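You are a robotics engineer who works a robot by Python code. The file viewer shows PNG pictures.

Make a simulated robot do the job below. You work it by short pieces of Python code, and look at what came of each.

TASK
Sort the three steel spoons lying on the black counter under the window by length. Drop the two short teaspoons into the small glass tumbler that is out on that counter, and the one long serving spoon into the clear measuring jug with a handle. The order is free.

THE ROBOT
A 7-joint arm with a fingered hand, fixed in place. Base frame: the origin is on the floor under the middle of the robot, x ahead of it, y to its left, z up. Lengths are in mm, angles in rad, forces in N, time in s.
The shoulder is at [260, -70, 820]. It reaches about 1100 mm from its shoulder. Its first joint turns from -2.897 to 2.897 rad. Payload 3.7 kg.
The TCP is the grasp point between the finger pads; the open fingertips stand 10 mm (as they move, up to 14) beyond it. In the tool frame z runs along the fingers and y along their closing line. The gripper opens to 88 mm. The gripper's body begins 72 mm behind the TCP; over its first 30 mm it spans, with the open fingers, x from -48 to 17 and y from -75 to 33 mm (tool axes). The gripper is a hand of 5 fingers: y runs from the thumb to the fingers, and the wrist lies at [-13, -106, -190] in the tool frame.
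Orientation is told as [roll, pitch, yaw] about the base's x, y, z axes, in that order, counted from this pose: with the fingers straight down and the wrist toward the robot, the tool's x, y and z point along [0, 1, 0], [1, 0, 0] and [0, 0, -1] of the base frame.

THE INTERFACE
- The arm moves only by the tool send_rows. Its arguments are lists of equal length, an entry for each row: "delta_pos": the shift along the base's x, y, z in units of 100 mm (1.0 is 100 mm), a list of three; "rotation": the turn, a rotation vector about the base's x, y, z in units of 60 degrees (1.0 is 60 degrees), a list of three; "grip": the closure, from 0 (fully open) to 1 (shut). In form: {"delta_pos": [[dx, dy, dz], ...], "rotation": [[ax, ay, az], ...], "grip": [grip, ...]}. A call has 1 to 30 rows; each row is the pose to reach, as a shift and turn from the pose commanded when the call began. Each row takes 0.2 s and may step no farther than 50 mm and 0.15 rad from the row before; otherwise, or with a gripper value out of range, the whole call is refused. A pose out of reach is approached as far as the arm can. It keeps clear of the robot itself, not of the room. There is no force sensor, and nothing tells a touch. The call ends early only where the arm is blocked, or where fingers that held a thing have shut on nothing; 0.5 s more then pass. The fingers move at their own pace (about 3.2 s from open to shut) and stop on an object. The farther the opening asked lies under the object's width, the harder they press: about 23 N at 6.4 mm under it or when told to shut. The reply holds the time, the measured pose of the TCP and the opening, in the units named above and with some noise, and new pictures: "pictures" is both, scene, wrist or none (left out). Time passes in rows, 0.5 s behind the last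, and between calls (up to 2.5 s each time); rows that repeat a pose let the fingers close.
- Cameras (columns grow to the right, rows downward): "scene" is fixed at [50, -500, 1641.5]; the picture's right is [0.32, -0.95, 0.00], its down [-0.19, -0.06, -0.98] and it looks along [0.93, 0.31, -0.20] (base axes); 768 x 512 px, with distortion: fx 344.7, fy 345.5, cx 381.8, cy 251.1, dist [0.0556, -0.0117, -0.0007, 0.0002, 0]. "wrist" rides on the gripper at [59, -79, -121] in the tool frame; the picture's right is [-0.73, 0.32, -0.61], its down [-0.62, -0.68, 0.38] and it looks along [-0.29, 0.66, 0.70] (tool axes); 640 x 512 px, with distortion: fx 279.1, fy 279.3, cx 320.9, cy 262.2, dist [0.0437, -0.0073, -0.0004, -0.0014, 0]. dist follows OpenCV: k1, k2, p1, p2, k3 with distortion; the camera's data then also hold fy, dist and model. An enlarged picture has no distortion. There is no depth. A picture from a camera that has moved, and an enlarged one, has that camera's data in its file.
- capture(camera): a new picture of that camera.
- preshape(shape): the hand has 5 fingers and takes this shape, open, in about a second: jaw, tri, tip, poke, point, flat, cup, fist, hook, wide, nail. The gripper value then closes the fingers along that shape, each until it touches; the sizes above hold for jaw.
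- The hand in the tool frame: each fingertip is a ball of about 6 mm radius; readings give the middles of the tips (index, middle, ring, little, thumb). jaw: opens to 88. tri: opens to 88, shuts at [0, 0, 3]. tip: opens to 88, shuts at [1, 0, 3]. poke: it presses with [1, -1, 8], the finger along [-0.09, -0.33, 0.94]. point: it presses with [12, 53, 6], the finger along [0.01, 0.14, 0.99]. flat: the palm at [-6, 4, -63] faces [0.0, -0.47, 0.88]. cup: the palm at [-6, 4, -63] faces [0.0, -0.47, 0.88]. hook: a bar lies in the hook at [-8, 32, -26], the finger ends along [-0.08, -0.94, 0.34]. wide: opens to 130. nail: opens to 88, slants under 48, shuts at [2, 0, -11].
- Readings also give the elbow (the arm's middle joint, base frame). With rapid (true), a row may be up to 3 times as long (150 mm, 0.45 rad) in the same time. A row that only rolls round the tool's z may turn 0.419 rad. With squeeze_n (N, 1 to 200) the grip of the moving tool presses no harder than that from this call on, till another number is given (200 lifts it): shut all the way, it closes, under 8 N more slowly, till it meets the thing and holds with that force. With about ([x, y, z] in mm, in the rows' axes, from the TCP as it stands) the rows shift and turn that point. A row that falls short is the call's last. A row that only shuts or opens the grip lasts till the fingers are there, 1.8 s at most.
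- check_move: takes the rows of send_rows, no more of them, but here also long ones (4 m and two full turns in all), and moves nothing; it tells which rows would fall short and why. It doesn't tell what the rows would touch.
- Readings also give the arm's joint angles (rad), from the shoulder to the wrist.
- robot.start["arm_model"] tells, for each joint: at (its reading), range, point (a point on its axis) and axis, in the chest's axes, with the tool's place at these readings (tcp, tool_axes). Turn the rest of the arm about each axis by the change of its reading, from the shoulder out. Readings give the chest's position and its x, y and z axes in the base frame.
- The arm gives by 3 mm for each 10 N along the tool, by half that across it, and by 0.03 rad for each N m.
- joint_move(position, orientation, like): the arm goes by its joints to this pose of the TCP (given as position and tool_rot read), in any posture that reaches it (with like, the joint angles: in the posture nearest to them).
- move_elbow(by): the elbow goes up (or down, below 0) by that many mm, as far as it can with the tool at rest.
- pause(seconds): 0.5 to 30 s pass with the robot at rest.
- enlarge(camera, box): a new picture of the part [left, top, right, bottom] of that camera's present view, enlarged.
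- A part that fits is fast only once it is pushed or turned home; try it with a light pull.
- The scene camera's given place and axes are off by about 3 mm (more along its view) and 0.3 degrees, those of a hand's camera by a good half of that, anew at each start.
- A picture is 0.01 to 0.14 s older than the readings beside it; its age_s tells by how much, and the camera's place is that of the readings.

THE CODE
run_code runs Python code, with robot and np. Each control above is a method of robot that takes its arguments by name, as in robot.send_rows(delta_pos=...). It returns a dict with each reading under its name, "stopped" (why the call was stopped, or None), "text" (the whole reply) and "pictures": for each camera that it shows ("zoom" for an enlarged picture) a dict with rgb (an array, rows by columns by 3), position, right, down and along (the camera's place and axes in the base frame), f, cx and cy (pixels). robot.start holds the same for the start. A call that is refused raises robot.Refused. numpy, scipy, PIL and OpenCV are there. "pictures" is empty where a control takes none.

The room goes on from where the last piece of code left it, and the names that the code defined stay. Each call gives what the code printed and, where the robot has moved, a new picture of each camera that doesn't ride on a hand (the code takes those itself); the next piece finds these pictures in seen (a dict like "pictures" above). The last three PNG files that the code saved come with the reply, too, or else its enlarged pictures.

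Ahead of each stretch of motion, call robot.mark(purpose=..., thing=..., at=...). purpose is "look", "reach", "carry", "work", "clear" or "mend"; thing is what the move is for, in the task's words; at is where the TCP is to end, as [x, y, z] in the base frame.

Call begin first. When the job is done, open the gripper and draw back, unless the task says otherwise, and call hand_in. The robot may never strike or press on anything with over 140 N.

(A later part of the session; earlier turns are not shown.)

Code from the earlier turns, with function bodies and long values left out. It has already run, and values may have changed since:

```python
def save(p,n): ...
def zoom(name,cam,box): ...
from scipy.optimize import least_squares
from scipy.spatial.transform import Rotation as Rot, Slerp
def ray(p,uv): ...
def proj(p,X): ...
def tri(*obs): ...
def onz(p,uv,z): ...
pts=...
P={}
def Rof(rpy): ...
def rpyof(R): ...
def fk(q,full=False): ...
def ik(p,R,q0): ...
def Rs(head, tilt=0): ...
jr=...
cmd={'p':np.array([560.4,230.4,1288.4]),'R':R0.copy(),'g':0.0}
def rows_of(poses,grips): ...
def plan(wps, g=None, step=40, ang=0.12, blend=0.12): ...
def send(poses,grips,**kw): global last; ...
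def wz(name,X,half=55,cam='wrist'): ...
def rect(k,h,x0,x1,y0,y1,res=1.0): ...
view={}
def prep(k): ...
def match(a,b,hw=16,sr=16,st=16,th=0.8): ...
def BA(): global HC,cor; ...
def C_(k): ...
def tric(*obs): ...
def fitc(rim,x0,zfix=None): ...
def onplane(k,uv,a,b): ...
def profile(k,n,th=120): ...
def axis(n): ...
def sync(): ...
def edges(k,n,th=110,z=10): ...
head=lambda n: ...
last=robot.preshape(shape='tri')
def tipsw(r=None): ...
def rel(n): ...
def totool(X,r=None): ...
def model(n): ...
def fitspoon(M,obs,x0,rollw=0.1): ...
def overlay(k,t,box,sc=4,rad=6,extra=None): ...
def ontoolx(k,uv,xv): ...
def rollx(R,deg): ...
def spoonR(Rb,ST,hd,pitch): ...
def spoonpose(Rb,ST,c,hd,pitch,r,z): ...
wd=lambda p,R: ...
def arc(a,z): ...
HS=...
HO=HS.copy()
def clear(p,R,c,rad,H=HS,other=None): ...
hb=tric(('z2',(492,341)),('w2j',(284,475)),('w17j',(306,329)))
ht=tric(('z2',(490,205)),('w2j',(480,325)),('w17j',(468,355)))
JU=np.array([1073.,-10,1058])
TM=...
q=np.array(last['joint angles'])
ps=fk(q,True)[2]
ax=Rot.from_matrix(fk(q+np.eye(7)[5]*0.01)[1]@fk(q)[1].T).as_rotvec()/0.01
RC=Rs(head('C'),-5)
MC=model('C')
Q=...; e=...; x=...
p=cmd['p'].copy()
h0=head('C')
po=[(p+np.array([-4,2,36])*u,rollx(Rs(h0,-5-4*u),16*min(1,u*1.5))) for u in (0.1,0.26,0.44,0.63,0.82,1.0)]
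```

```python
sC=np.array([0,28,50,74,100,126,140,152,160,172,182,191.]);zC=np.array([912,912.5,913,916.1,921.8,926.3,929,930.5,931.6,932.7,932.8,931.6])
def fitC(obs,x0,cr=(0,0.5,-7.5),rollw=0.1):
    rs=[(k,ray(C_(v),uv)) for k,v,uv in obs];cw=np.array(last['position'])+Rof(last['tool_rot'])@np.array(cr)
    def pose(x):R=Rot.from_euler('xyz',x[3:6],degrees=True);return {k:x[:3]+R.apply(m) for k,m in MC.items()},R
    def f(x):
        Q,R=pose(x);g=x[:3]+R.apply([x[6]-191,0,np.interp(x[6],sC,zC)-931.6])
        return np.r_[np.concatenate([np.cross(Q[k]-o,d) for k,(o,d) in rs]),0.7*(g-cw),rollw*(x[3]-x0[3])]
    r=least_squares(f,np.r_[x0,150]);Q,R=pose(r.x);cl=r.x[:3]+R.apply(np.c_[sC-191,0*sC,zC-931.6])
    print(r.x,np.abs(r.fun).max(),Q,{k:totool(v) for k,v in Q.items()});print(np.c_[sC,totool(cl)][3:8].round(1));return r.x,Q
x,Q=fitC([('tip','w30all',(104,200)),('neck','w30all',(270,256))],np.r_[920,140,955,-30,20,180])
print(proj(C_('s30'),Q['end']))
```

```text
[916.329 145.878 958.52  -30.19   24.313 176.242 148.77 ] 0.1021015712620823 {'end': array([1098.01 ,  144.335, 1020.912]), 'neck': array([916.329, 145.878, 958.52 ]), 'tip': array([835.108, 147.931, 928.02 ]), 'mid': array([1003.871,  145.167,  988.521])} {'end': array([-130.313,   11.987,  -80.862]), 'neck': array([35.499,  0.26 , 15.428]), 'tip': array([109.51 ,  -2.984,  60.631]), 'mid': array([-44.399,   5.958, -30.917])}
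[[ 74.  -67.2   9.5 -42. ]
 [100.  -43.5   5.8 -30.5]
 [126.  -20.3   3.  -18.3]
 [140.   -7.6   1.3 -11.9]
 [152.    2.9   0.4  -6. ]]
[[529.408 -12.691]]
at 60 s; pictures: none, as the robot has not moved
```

```python
ST={k:totool(v) for k,v in Q.items()}
def Rr(roll):return rollx(Rs(h0,-9),roll)
for a in [(22,24,1086),(35,34,1038),(48,36,1000),(58,36,968)]:
    print(a,[[int(wd(*spoonpose(Rr(ro),ST,JU,hd,*a))) for hd in (50,65,80,95,110,125)] for ro in (4,10,16)])
po,gr=plan([([945,125,1030],spoonR(Rr(14),ST,165,21))],step=16,ang=0.07)
print(robot.check_move(**rows_of(po,gr))['text']);send(po,gr,pictures='none')
if last['stopped']:sync()
zoom('w31all','wrist',[0,60,560,508]);wz('s31',[960,120,1020],70,'scene');
```

```text
(22, 24, 1086) [[826, 837, 857, 884, 917, 952], [845, 857, 877, 904, 934, 967], [862, 877, 897, 923, 952, 981]]
(35, 34, 1038) [[853, 849, 853, 865, 882, 904], [871, 869, 874, 884, 899, 918], [889, 889, 894, 903, 917, 932]]
(48, 36, 1000) [[879, 864, 853, 849, 851, 859], [898, 884, 873, 868, 868, 872], [915, 903, 893, 887, 885, 886]]
(58, 36, 968) [[897, 872, 850, 833, 823, 821], [915, 892, 870, 853, 840, 833], [933, 911, 890, 872, 857, 847]]
every row is in reach
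fingertips at the last pose, as now bent (base frame): [[939.0, 130.0, 1028.0], [952.0, 123.0, 1026.0], [975.0, 122.0, 1081.0], [984.0, 118.0, 1083.0], [943.0, 121.0, 1030.0]]
t: 61.7
position: [944.8, 125.2, 1029.5]
tool_rot: [0.142, 0.241, 1.156]
finger_gap: 0.0
shape: tri
fingertips: [[7.7, 0.1, 3.0], [-8.5, 0.5, 2.7], [-21.4, -3.4, -54.6], [-31.0, -3.8, -59.1], [-1.3, -6.3, 1.8]]
joint angles: [0.154, 0.665, 0.712, 0.951, -0.054, 1.428, -0.695]
elbow: [573.8, -94.7, 1169.5]
joints allow a turn about the tool's z of: [2.443, -0.698]
chest position: [260.2, -1.0, 819.2]
chest axes: [[1.0, 0.0, -0.0013], [0.0, 1.0, 0.0002], [0.0013, -0.0002, 1.0]] 
stopped None cmd [ 945.  125. 1030.] [0.141 0.238 1.156]
at 62 s; pictures: scene, w31all.png, s31.png
```

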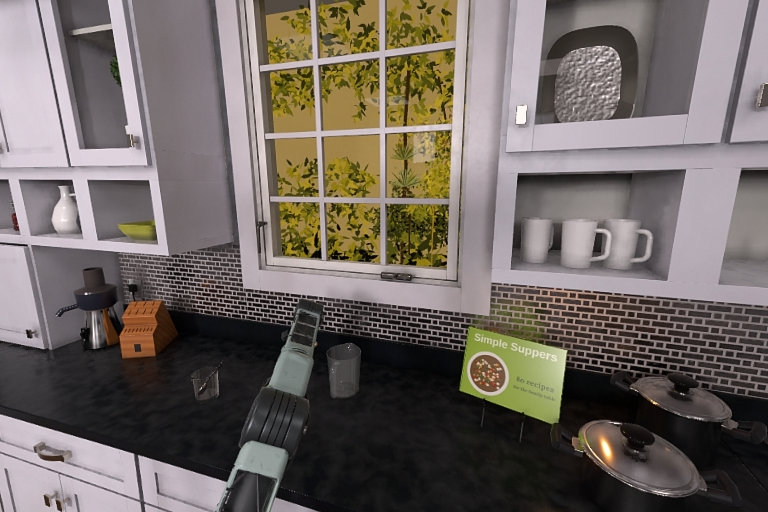

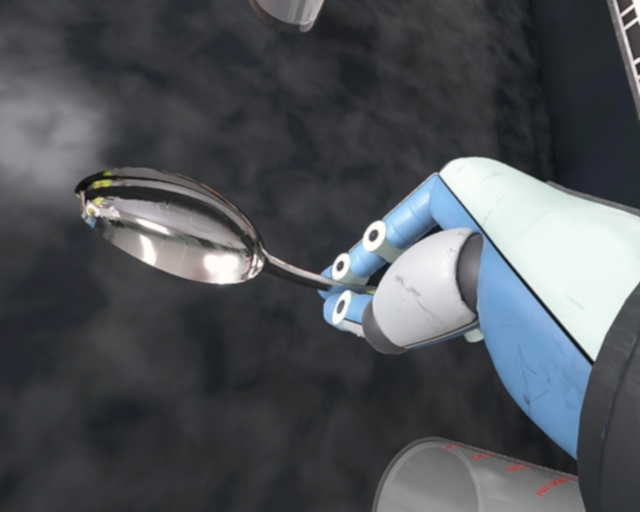

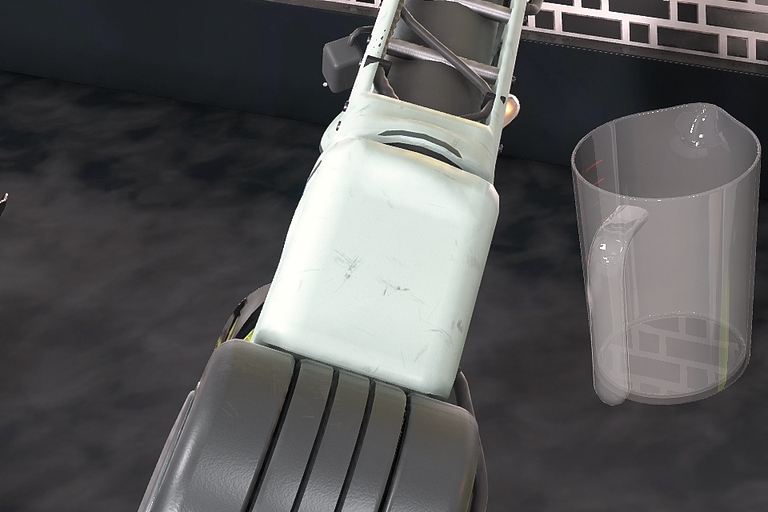

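```python
zoom('w31g','wrist',[245,245,375,349])
x,Q=fitC([('tip','w31all',(77,192)),('neck','w31all',(264,260)),('end','s31',(514,100))],np.r_[910,130,1020,-50,20,170],rollw=0.05)
```

```text
[ 906.405  138.682 1022.193  -61.407   16.845  164.776  147.061] 2.779131224819018 {'end': array([1090.3  ,  107.4  , 1068.094]), 'neck': array([ 906.405,  138.682, 1022.193]), 'tip': array([ 824.112,  155.152, 1000.099]), 'mid': array([ 995.011,  123.668, 1044.272])} {'end': array([-132.188,   31.911,  -66.967]), 'neck': array([39.054, -1.3  , 13.507]), 'tip': array([116.533, -13.595,  50.619]), 'mid': array([-43.435,  14.763, -25.242])}
[[ 74.  -66.   21.8 -35.1]
 [100.  -42.5  14.5 -24.8]
 [126.  -19.2   8.3 -14.3]
 [140.   -6.6   4.7  -8.6]
 [152.    4.2   2.5  -3.6]]
at 62 s; pictures: w31g.png
```

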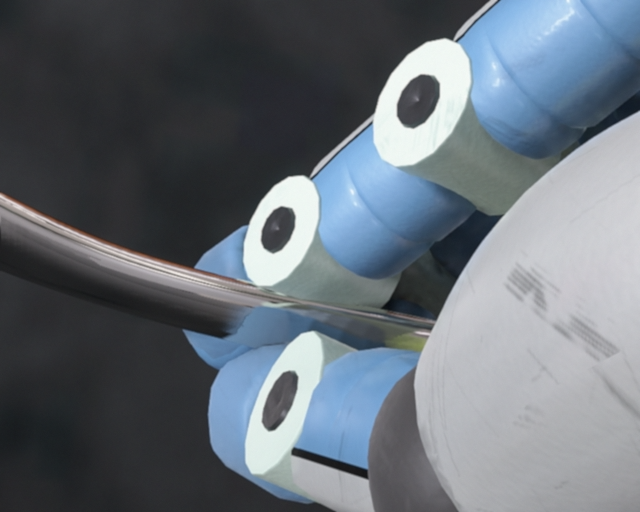

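```python
ST={k:totool(v) for k,v in Q.items()}
Rsp=Rot.from_euler('xyz',x[3:6],degrees=True);th=np.linspace(0,2*np.pi,24)
bowl=np.vstack([np.c_[43.3+43.3*k*np.cos(th),30*k*np.sin(th),3+3.3*k*np.cos(th)-d] for k,d in((1,0),(0.8,10),(0.5,18))])
SP=totool(x[:3]+Rsp.apply(np.vstack([bowl,np.c_[sC-191,0*sC,zC-931.6]])))
def spclear(p,R):
    X=p+SP@R.T;r=np.linalg.norm(X[:,:2]-JU[:2],axis=1);rw=np.interp(X[:,2],[912,1058],[49,59]);return np.hypot(r-rw,np.maximum(X[:,2]-1058,0)).min().round(1)
JU=np.array([1073.,-11,1058])
pre=spoonpose(Rr(12),ST,JU,62,20,22,1088)
po,gr=plan([([945,65,1098],spoonR(Rr(12),ST,135,17)),([975,-45,1126],spoonR(Rr(12),ST,88,17)),pre],step=22,ang=0.1,blend=0.25)
for p,R in po:print(p.round(),wd(p,R).round(),spclear(p,R),clear(p,R,JU,60,HS,np.linspace(hb[0],ht[0],10)),(p+R@ST['end']).round())
c=robot.check_move(**rows_of(po,gr));print(len(po),c['text'])
if c['text'].startswith('every row') and min(spclear(*a) for a in po)>12:
    robot.mark(purpose='carry',thing='serving spoon',at=[1080,-42,1074])
    send(po,gr,pictures='none')
    if last['stopped']:sync()
    zoom('w32all','wrist',[0,60,560,508]);wz('s32',[1040,-50,1070],70,'scene');
```

```text
[ 945.  122. 1034.] 820.0 53.9 [ 81.  107.3] [1090.   99. 1073.]
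[ 945.  115. 1041.] 818.0 42.3 [ 76.3 105.2] [1087.   82. 1082.]
[ 945.  105. 1053.] 815.0 36.5 [70.1 98.6] [1083.   59. 1094.]
[ 945.   95. 1064.] 813.0 39.6 [65.3 93.3] [1078.   36. 1107.]
[ 945.   85. 1075.] 810.0 46.3 [64.5 89.5] [1071.   13. 1119.]
[ 945.   76. 1086.] 809.0 55.4 [67.5 86.9] [1063.   -9. 1131.]
[ 946.   65. 1095.] 808.0 62.7 [71.2 83.3] [1054.  -31. 1141.]
[ 948.   53. 1101.] 807.0 67.8 [70.  76.1] [1047.  -53. 1147.]
[ 952.   39. 1104.] 807.0 70.7 [64.2 68.1] [1039.  -75. 1151.]
[ 956.   26. 1108.] 807.0 73.3 [60.6 62.2] [1031.  -97. 1154.]
[ 959.   13. 1111.] 808.0 75.9 [59.3 58.9] [1022. -117. 1157.]
[ 963.   -0. 1115.] 810.0 75.1 [59.9 58.6] [1013. -135. 1161.]
[ 966.  -13. 1118.] 812.0 62.8 [61.9 61.3] [1003. -153. 1164.]
[ 970.  -27. 1121.] 815.0 51.9 [63.  65.6] [ 993. -169. 1168.]
[ 974.  -39. 1124.] 819.0 41.5 [64.3 70.5] [ 983. -184. 1171.]
[ 981.  -51. 1126.] 825.0 29.9 [64.5 76.5] [ 976. -195. 1174.]
[ 990.  -62. 1127.] 833.0 20.6 [64.  82.3] [ 971. -204. 1176.]
[1000.  -73. 1128.] 842.0 16.5 [64.2 89. ] [ 967. -212. 1178.]
[1010.  -83. 1129.] 852.0 26.1 [65.5 97.1] [ 964. -218. 1181.]
[1016.  -91. 1129.] 859.0 30.5 [ 67.1 103.5] [ 961. -221. 1183.]
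[1020.  -94. 1130.] 863.0 31.1 [ 68.  106.7] [ 960. -223. 1183.]
21 every row is in reach
fingertips at the last pose, as now bent (base frame): [[1024.0, -88.0, 1127.0], [1015.0, -100.0, 1127.0], [1008.0, -116.0, 1183.0], [1001.0, -123.0, 1187.0], [1014.0, -90.0, 1129.0]]
t: 66.3
position: [1019.4, -93.5, 1129.4]
tool_rot: [0.051, 0.178, -0.732]
finger_gap: 0.0
shape: tri
fingertips: [[6.4, -1.5, 3.0], [-9.1, 0.2, 2.2], [-21.4, -3.4, -54.6], [-31.0, -3.8, -59.1], [0.0, -6.1, 1.5]]
joint angles: [0.044, 0.634, 0.148, 0.634, -0.386, 1.508, 0.766]
elbow: [569.7, -77.5, 1171.4]
joints allow a turn about the tool's z of: [0.175, -1.571]
chest position: [260.2, -1.1, 819.2]
chest axes: [[1.0, 0.0, -0.0014], [0.0, 1.0, 0.0003], [0.0014, -0.0003, 1.0]] 
stopped None cmd [1019.599  -94.184 1129.678] [ 0.049  0.181 -0.734]
at 66 s; pictures: scene, w32all.png, s32.png
```

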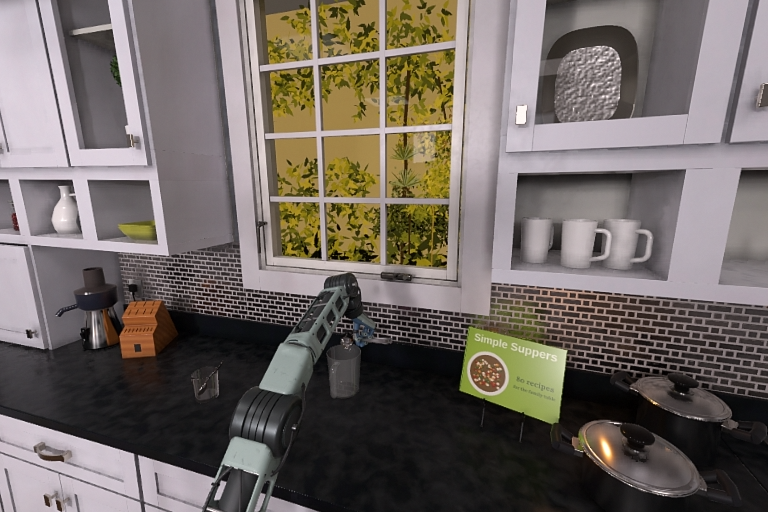

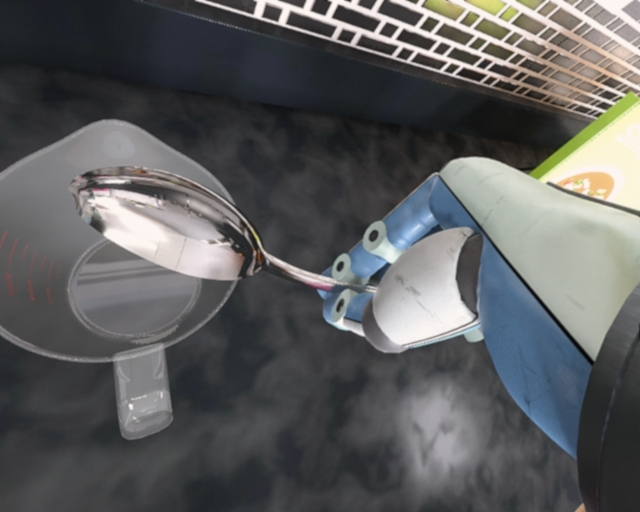

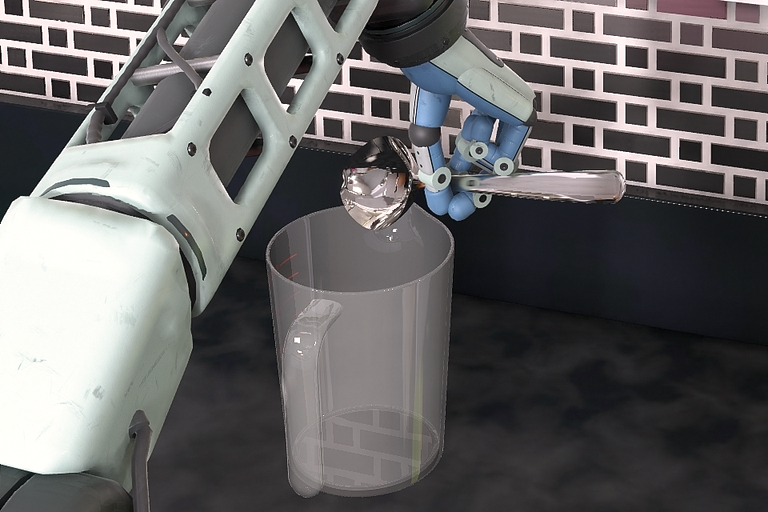

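```python
jr['w32all']=[(0,333),(40,352),(90,362),(170,344),(210,318),(236,281),(232,200),(205,171),(175,152)]
c,e=fitc(jr,[1073,-11,1058,60]);print(c,e);JU=c[:3].copy()
print('floor',fitc({'w32all':[(68,290),(80,258),(75,313),(100,333),(135,339),(170,329),(195,304),(201,282)]},[1073,-11,916,48],916))
x,Q=fitC([('tip','w32all',(71,191)),('neck','w32all',(263,260)),('end','s32',(625,186)),('tip','s32',(343,198))],np.r_[1040,-60,1120,-65,20,62],cr=(0,1.5,-6),rollw=0.05)
ST={k:totool(v) for k,v in Q.items()};Rsp=Rot.from_euler('xyz',x[3:6],degrees=True);SP=totool(x[:3]+Rsp.apply(np.vstack([bowl,np.c_[sC-191,0*sC,zC-931.6]])))
seq=[spoonpose(Rr(ro),ST,JU,*a) for ro,a in [(9,(74,33,32,1044)),(8,(96,46,35,1004)),(9,(115,55,34,975)),(9,(124,61,33,955))]]
po,gr=plan(seq,step=15,ang=0.1);q=np.array(last['joint angles'])
for p,R in po:
    q,e=ik(p,R,q);print(p.round(),wd(p,R).round(),spclear(p,R),clear(p,R,JU,60,HS,np.linspace(hb[0],ht[0],10)),q.round(2),fk(q,True)[2][5].round(),(p+R@ST['end']).round())
print('open',clear(*po[-1],JU,60,HO));print(robot.check_move(**rows_of(po,gr))['text'])
```

```text
[1071.359   -8.629 1057.615   59.696] 1.2016825993769553
floor (array([1071.549,   -7.897,  921.551,   48.244]), np.float64(0.34113454538653876))
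[1044.041  -61.105 1115.853  -64.18    23.169   55.842  145.775] 2.6351551244542577 {'end': array([ 958.829, -219.748, 1182.741]), 'neck': array([1044.041,  -61.105, 1115.853]), 'tip': array([1084.488,    8.945, 1084.412]), 'mid': array([1003.039, -137.566, 1148.046])} {'end': array([-131.186,   29.258,  -66.235]), 'neck': array([39.804, -0.871, 15.971]), 'tip': array([117.111, -11.773,  53.868]), 'mid': array([-42.565,  13.708, -23.612])}
[[ 74.  -65.1  20.4 -33.7]
 [100.  -41.7  13.5 -23.2]
 [126.  -18.3   7.7 -12.4]
 [140.   -5.7   4.4  -6.6]
 [152.    5.1   2.3  -1.5]]
[1022.  -93. 1128.] 864.0 27.4 [ 66.6 105.4] [ 0.04  0.65  0.15  0.62 -0.4   1.51  0.74] [ 955.  -59. 1333.] [ 964. -219. 1184.]
[1026.  -90. 1125.] 865.0 24.9 [ 61.5 103. ] [ 0.02  0.66  0.14  0.6  -0.42  1.5   0.69] [ 960.  -51. 1328.] [ 976. -217. 1187.]
[1033.  -86. 1120.] 866.0 22.0 [ 54.6 100.1] [ 0.    0.68  0.14  0.59 -0.46  1.49  0.62] [ 966.  -39. 1322.] [ 992. -212. 1191.]
[1040.  -82. 1116.] 867.0 20.5 [48.3 97.9] [-0.01  0.69  0.14  0.58 -0.49  1.47  0.55] [ 970.  -28. 1315.] [1008. -206. 1194.]
[1046.  -79. 1112.] 866.0 21.2 [42.8 96.6] [-0.02  0.7   0.14  0.59 -0.52  1.44  0.48] [ 973.  -19. 1308.] [1024. -200. 1197.]
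[1051.  -75. 1108.] 864.0 19.7 [38.3 96. ] [-0.03  0.69  0.15  0.62 -0.54  1.4   0.41] [ 975.  -13. 1302.] [1040. -194. 1199.]
[1057.  -72. 1104.] 861.0 17.5 [34.3 95.3] [-0.03  0.69  0.15  0.65 -0.56  1.35  0.34] [ 975.   -7. 1295.] [1055. -187. 1201.]
[1062.  -69. 1101.] 858.0 15.9 [30.7 94.4] [-0.04  0.68  0.16  0.68 -0.58  1.3   0.28] [ 975.   -1. 1289.] [1070. -178. 1203.]
[1068.  -65. 1097.] 854.0 14.8 [27.4 93.5] [-0.03  0.67  0.17  0.71 -0.59  1.25  0.21] [ 975.    3. 1282.] [1084. -169. 1204.]
[1072.  -62. 1093.] 849.0 13.8 [24.3 91.7] [-0.03  0.66  0.19  0.76 -0.61  1.18  0.15] [ 973.    7. 1274.] [1096. -159. 1205.]
[1075.  -57. 1089.] 841.0 12.7 [21.2 87.8] [-0.02  0.64  0.2   0.81 -0.62  1.11  0.1 ] [ 969.   10. 1266.] [1106. -148. 1204.]
[1078.  -53. 1085.] 834.0 11.9 [18.8 84.1] [-0.02  0.62  0.22  0.87 -0.63  1.05  0.04] [ 965.   12. 1258.] [1115. -136. 1204.]
[1081.  -49. 1080.] 825.0 11.1 [17.  79.6] [-0.01  0.6   0.24  0.92 -0.65  0.97 -0.02] [ 960.   14. 1249.] [1123. -123. 1203.]
[1082.  -44. 1074.] 814.0 10.0 [16.  73.5] [ 0.    0.57  0.25  0.99 -0.67  0.89 -0.06] [ 952.   17. 1238.] [1127. -109. 1201.]
[1082.  -40. 1070.] 804.0 9.1 [15.8 68.5] [ 0.01  0.56  0.25  1.05 -0.69  0.83 -0.09] [ 946.   19. 1229.] [1128.  -98. 1200.]
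[1082.  -38. 1068.] 800.0 8.7 [16.1 66.2] [ 0.01  0.55  0.26  1.07 -0.69  0.8  -0.1 ] [ 943.   19. 1225.] [1129.  -93. 1199.]
open [13.1]
every row is in reach
fingertips at the last pose, as now bent (base frame): [[1080.0, -35.0, 1061.0], [1084.0, -45.0, 1071.0], [1072.0, -25.0, 1124.0], [1073.0, -31.0, 1133.0], [1077.0, -41.0, 1066.0]]
at 66 s; pictures: scene
```

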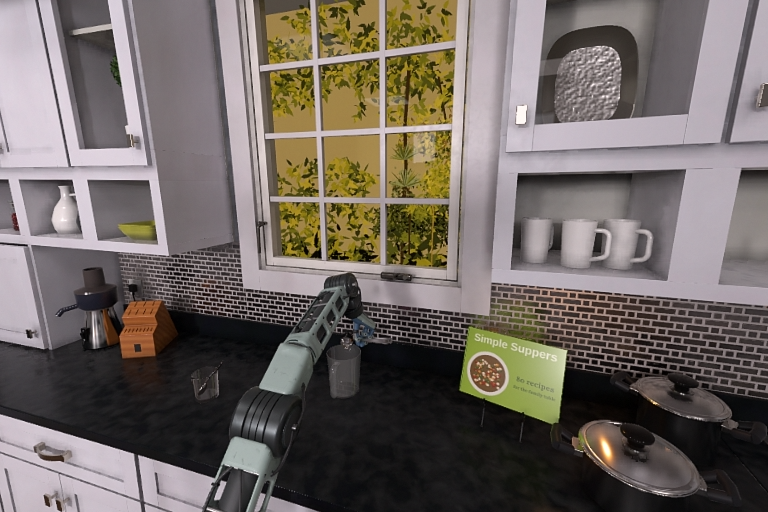

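```python
seq[-1]=spoonpose(Rr(9),ST,JU,122,60,33,948)
po,gr=plan(seq,step=15,ang=0.1);print(spclear(*po[-1]),clear(*po[-1],JU,60,HS),clear(*po[-1],JU,60,HO))
robot.mark(purpose='carry',thing='serving spoon',at=po[-1][0].tolist())
send(po,gr,pictures='none')
if last['stopped']:sync()
zoom('w33all','wrist',[0,60,560,508]);wz('s33',[1075,-30,1055],75,'scene');
```

```text
8.6 [11.2] [7.5]
t: 69.6
position: [1083.0, -39.4, 1060.0]
tool_rot: [-0.603, -0.023, 0.312]
finger_gap: 0.0
shape: tri
fingertips: [[6.4, -1.5, 3.0], [-9.1, 0.2, 2.2], [-21.4, -3.4, -54.6], [-31.0, -3.8, -59.1], [-0.4, -4.8, 1.3]]
joint angles: [-0.005, 0.552, 0.225, 1.068, -0.672, 0.812, -0.077]
elbow: [539.2, -58.7, 1195.8]
joints allow a turn about the tool's z of: [1.92, -0.873]
chest position: [260.2, -1.0, 819.2]
chest axes: [[1.0, 0.0, -0.0014], [0.0, 1.0, 0.0002], [0.0014, -0.0002, 1.0]] 
stopped None cmd [1082.048  -40.215 1059.412] [-0.608 -0.028  0.31 ]
at 70 s; pictures: scene, w33all.png, s33.png
```

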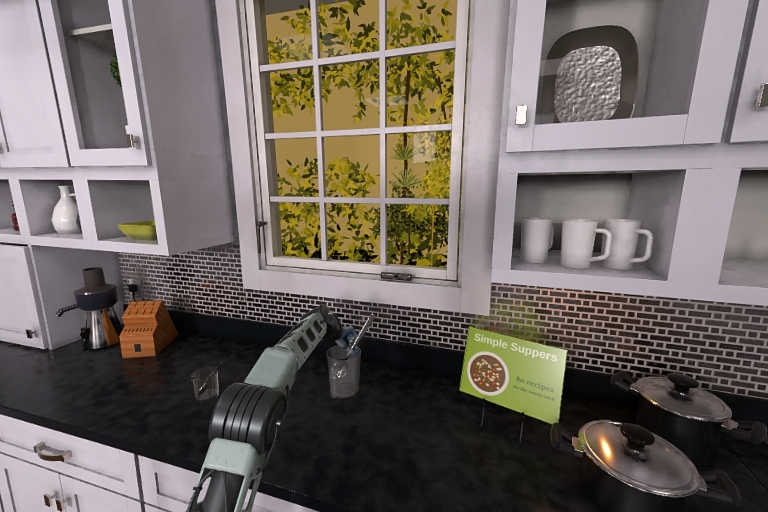

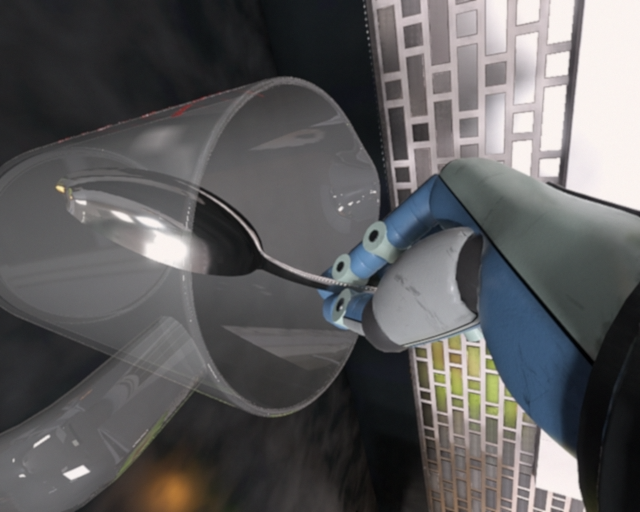

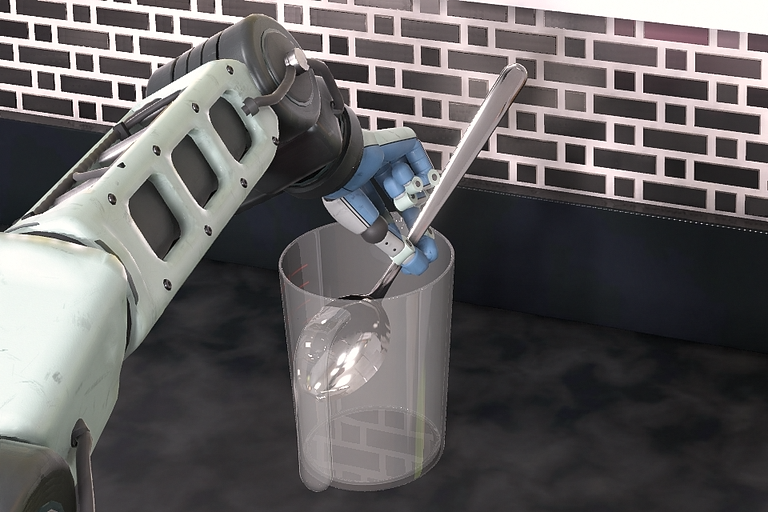

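```python
robot.mark(purpose='clear',thing='serving spoon',at=cmd['p'].tolist())
send([(cmd['p'],cmd['R'])],[0.72],pictures='none')
if last['stopped']:sync()
zoom('w34all','wrist',[0,60,560,508]);wz('s34',[1075,-30,1055],75,'scene');
```

```text
t: 71.1
position: [1081.5, -38.5, 1059.6]
tool_rot: [-0.61, -0.022, 0.313]
finger_gap: 26.2
shape: tri
fingertips: [[6.5, 19.5, 2.7], [-7.5, 18.7, 3.5], [-20.9, -4.7, -47.5], [-30.0, -7.4, -53.3], [0.4, -19.5, 3.0]]
joint angles: [-0.009, 0.55, 0.222, 1.072, -0.679, 0.812, -0.072]
elbow: [539.5, -59.2, 1196.7]
joints allow a turn about the tool's z of: [1.92, -0.873]
chest position: [260.2, -1.0, 819.2]
chest axes: [[1.0, 0.0, -0.0013], [0.0, 1.0, 0.0002], [0.0013, -0.0002, 1.0]] 
stopped None cmd [1082.048  -40.215 1059.412] [-0.608 -0.028  0.31 ]
at 71 s; pictures: scene, w34all.png, s34.png
```

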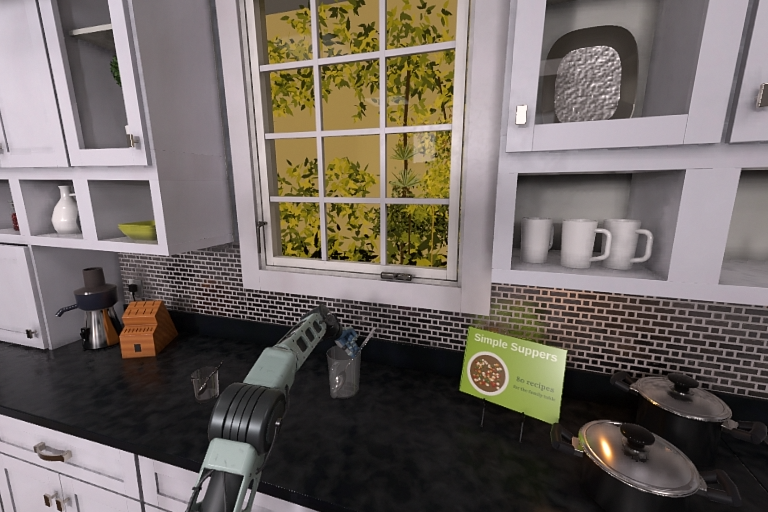

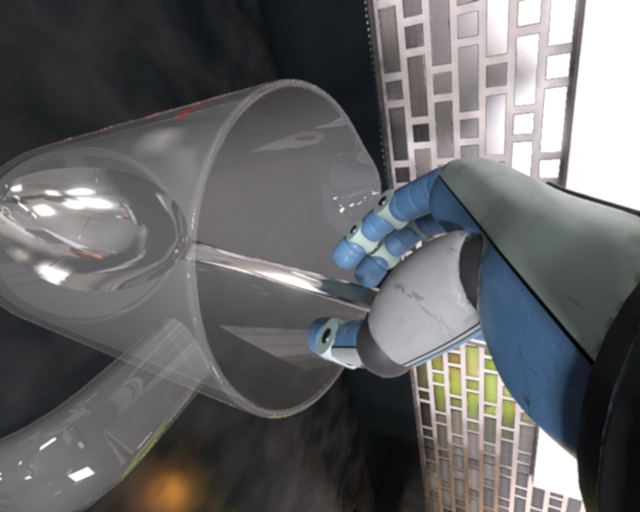

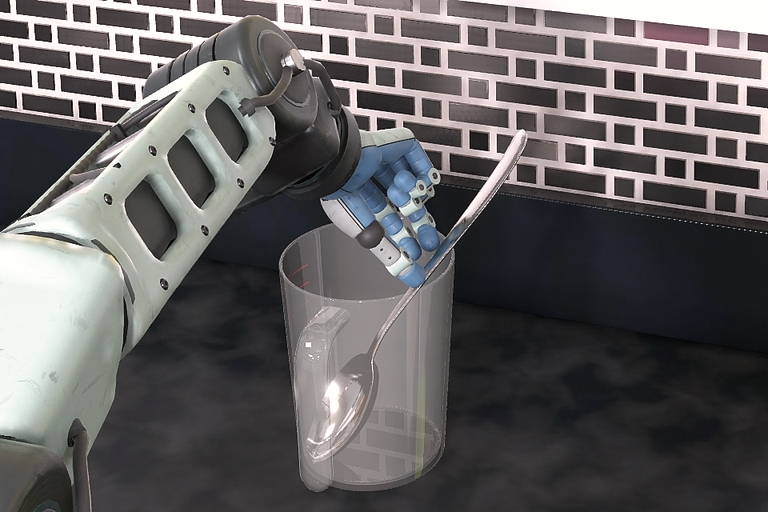

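```python
robot.mark(purpose='clear',thing='serving spoon',at=[850,110,1220])
p1=cmd['p']-65*cmd['R'][:,2]+[-8,0,8]
po,gr=plan([(p1,cmd['R']),([850,110,1220],Rs(108,15))],step=32,ang=0.12)
n=len(po);gr=[0.72]*3+list(np.linspace(0.6,0,n-6))+[0.0]*3
c=robot.check_move(**rows_of(po,gr));print(c['text'],[(int(wd(*a)),clear(*a,JU,60,HO)[0]) for a in po])
if c['text'].startswith('every row'):
    send(po,gr,pictures='wrist');save(last['pictures']['wrist'],'wf.png')
    zoom('f1','scene',[130,345,280,470]);zoom('f2','scene',[275,315,410,410]);
```

```text
every row is in reach
fingertips at the last pose, as now bent (base frame): [[866.0, 122.0, 1215.0], [870.0, 108.0, 1219.0], [848.0, 101.0, 1272.0], [848.0, 94.0, 1280.0], [831.0, 103.0, 1217.0]] [(802, np.float64(15.9)), (807, np.float64(30.2)), (813, np.float64(48.2)), (813, np.float64(58.7)), (807, np.float64(69.3)), (801, np.float64(81.0)), (795, np.float64(100.1)), (791, np.float64(123.5)), (786, np.float64(147.5)), (783, np.float64(173.2)), (780, np.float64(200.1)), (779, np.float64(219.4)), (778, np.float64(228.6))]
t: 74.1
position: [849.6, 109.8, 1220.3]
tool_rot: [-0.264, 0.001, 0.318]
finger_gap: 82.6
shape: tri
fingertips: [[7.7, 49.7, 2.5], [-7.8, 49.9, 2.8], [-20.3, -6.4, -46.4], [-31.0, -7.5, -51.8], [0.1, -50.7, 0.9]]
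joint angles: [-0.094, 0.169, 0.34, 1.182, -0.354, 1.171, 0.038]
elbow: [372.3, -44.5, 1270.4]
joints allow a turn about the tool's z of: [1.745, -1.396]
chest position: [260.0, -0.8, 819.3]
chest axes: [[1.0, 0.0, -0.0011], [0.0, 1.0, 0.0], [0.0011, 0.0, 1.0]] 
stopped None cmd [ 850.  110. 1220.] [-0.262  0.     0.314]
at 74 s; pictures: scene, wf.png, f1.png, f2.png
```

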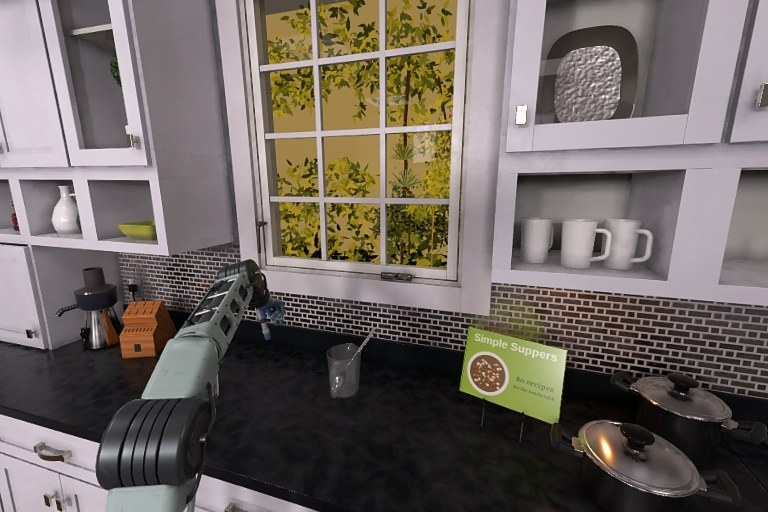

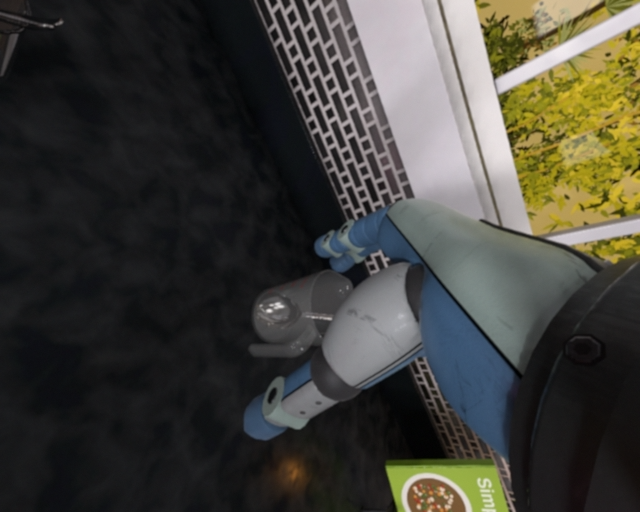

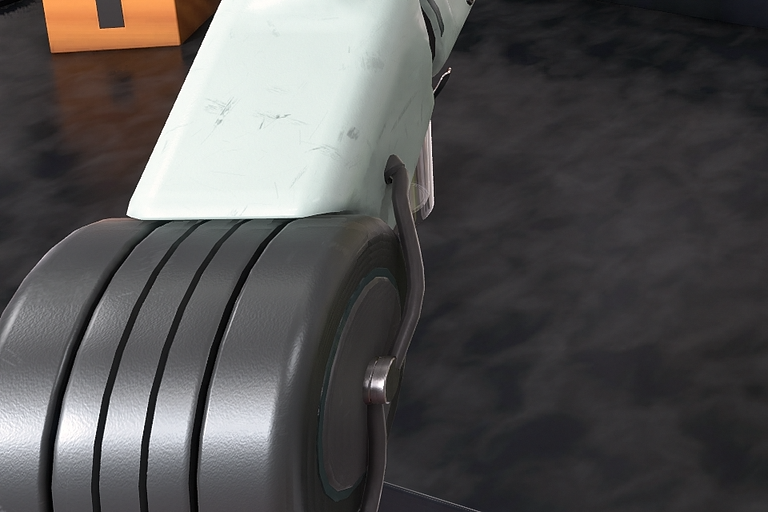

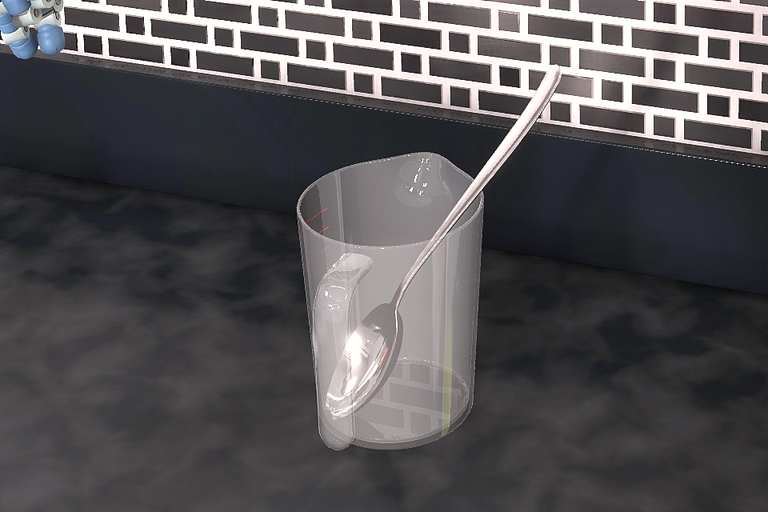

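Request:
hand_in()

```text
Handed in.
```

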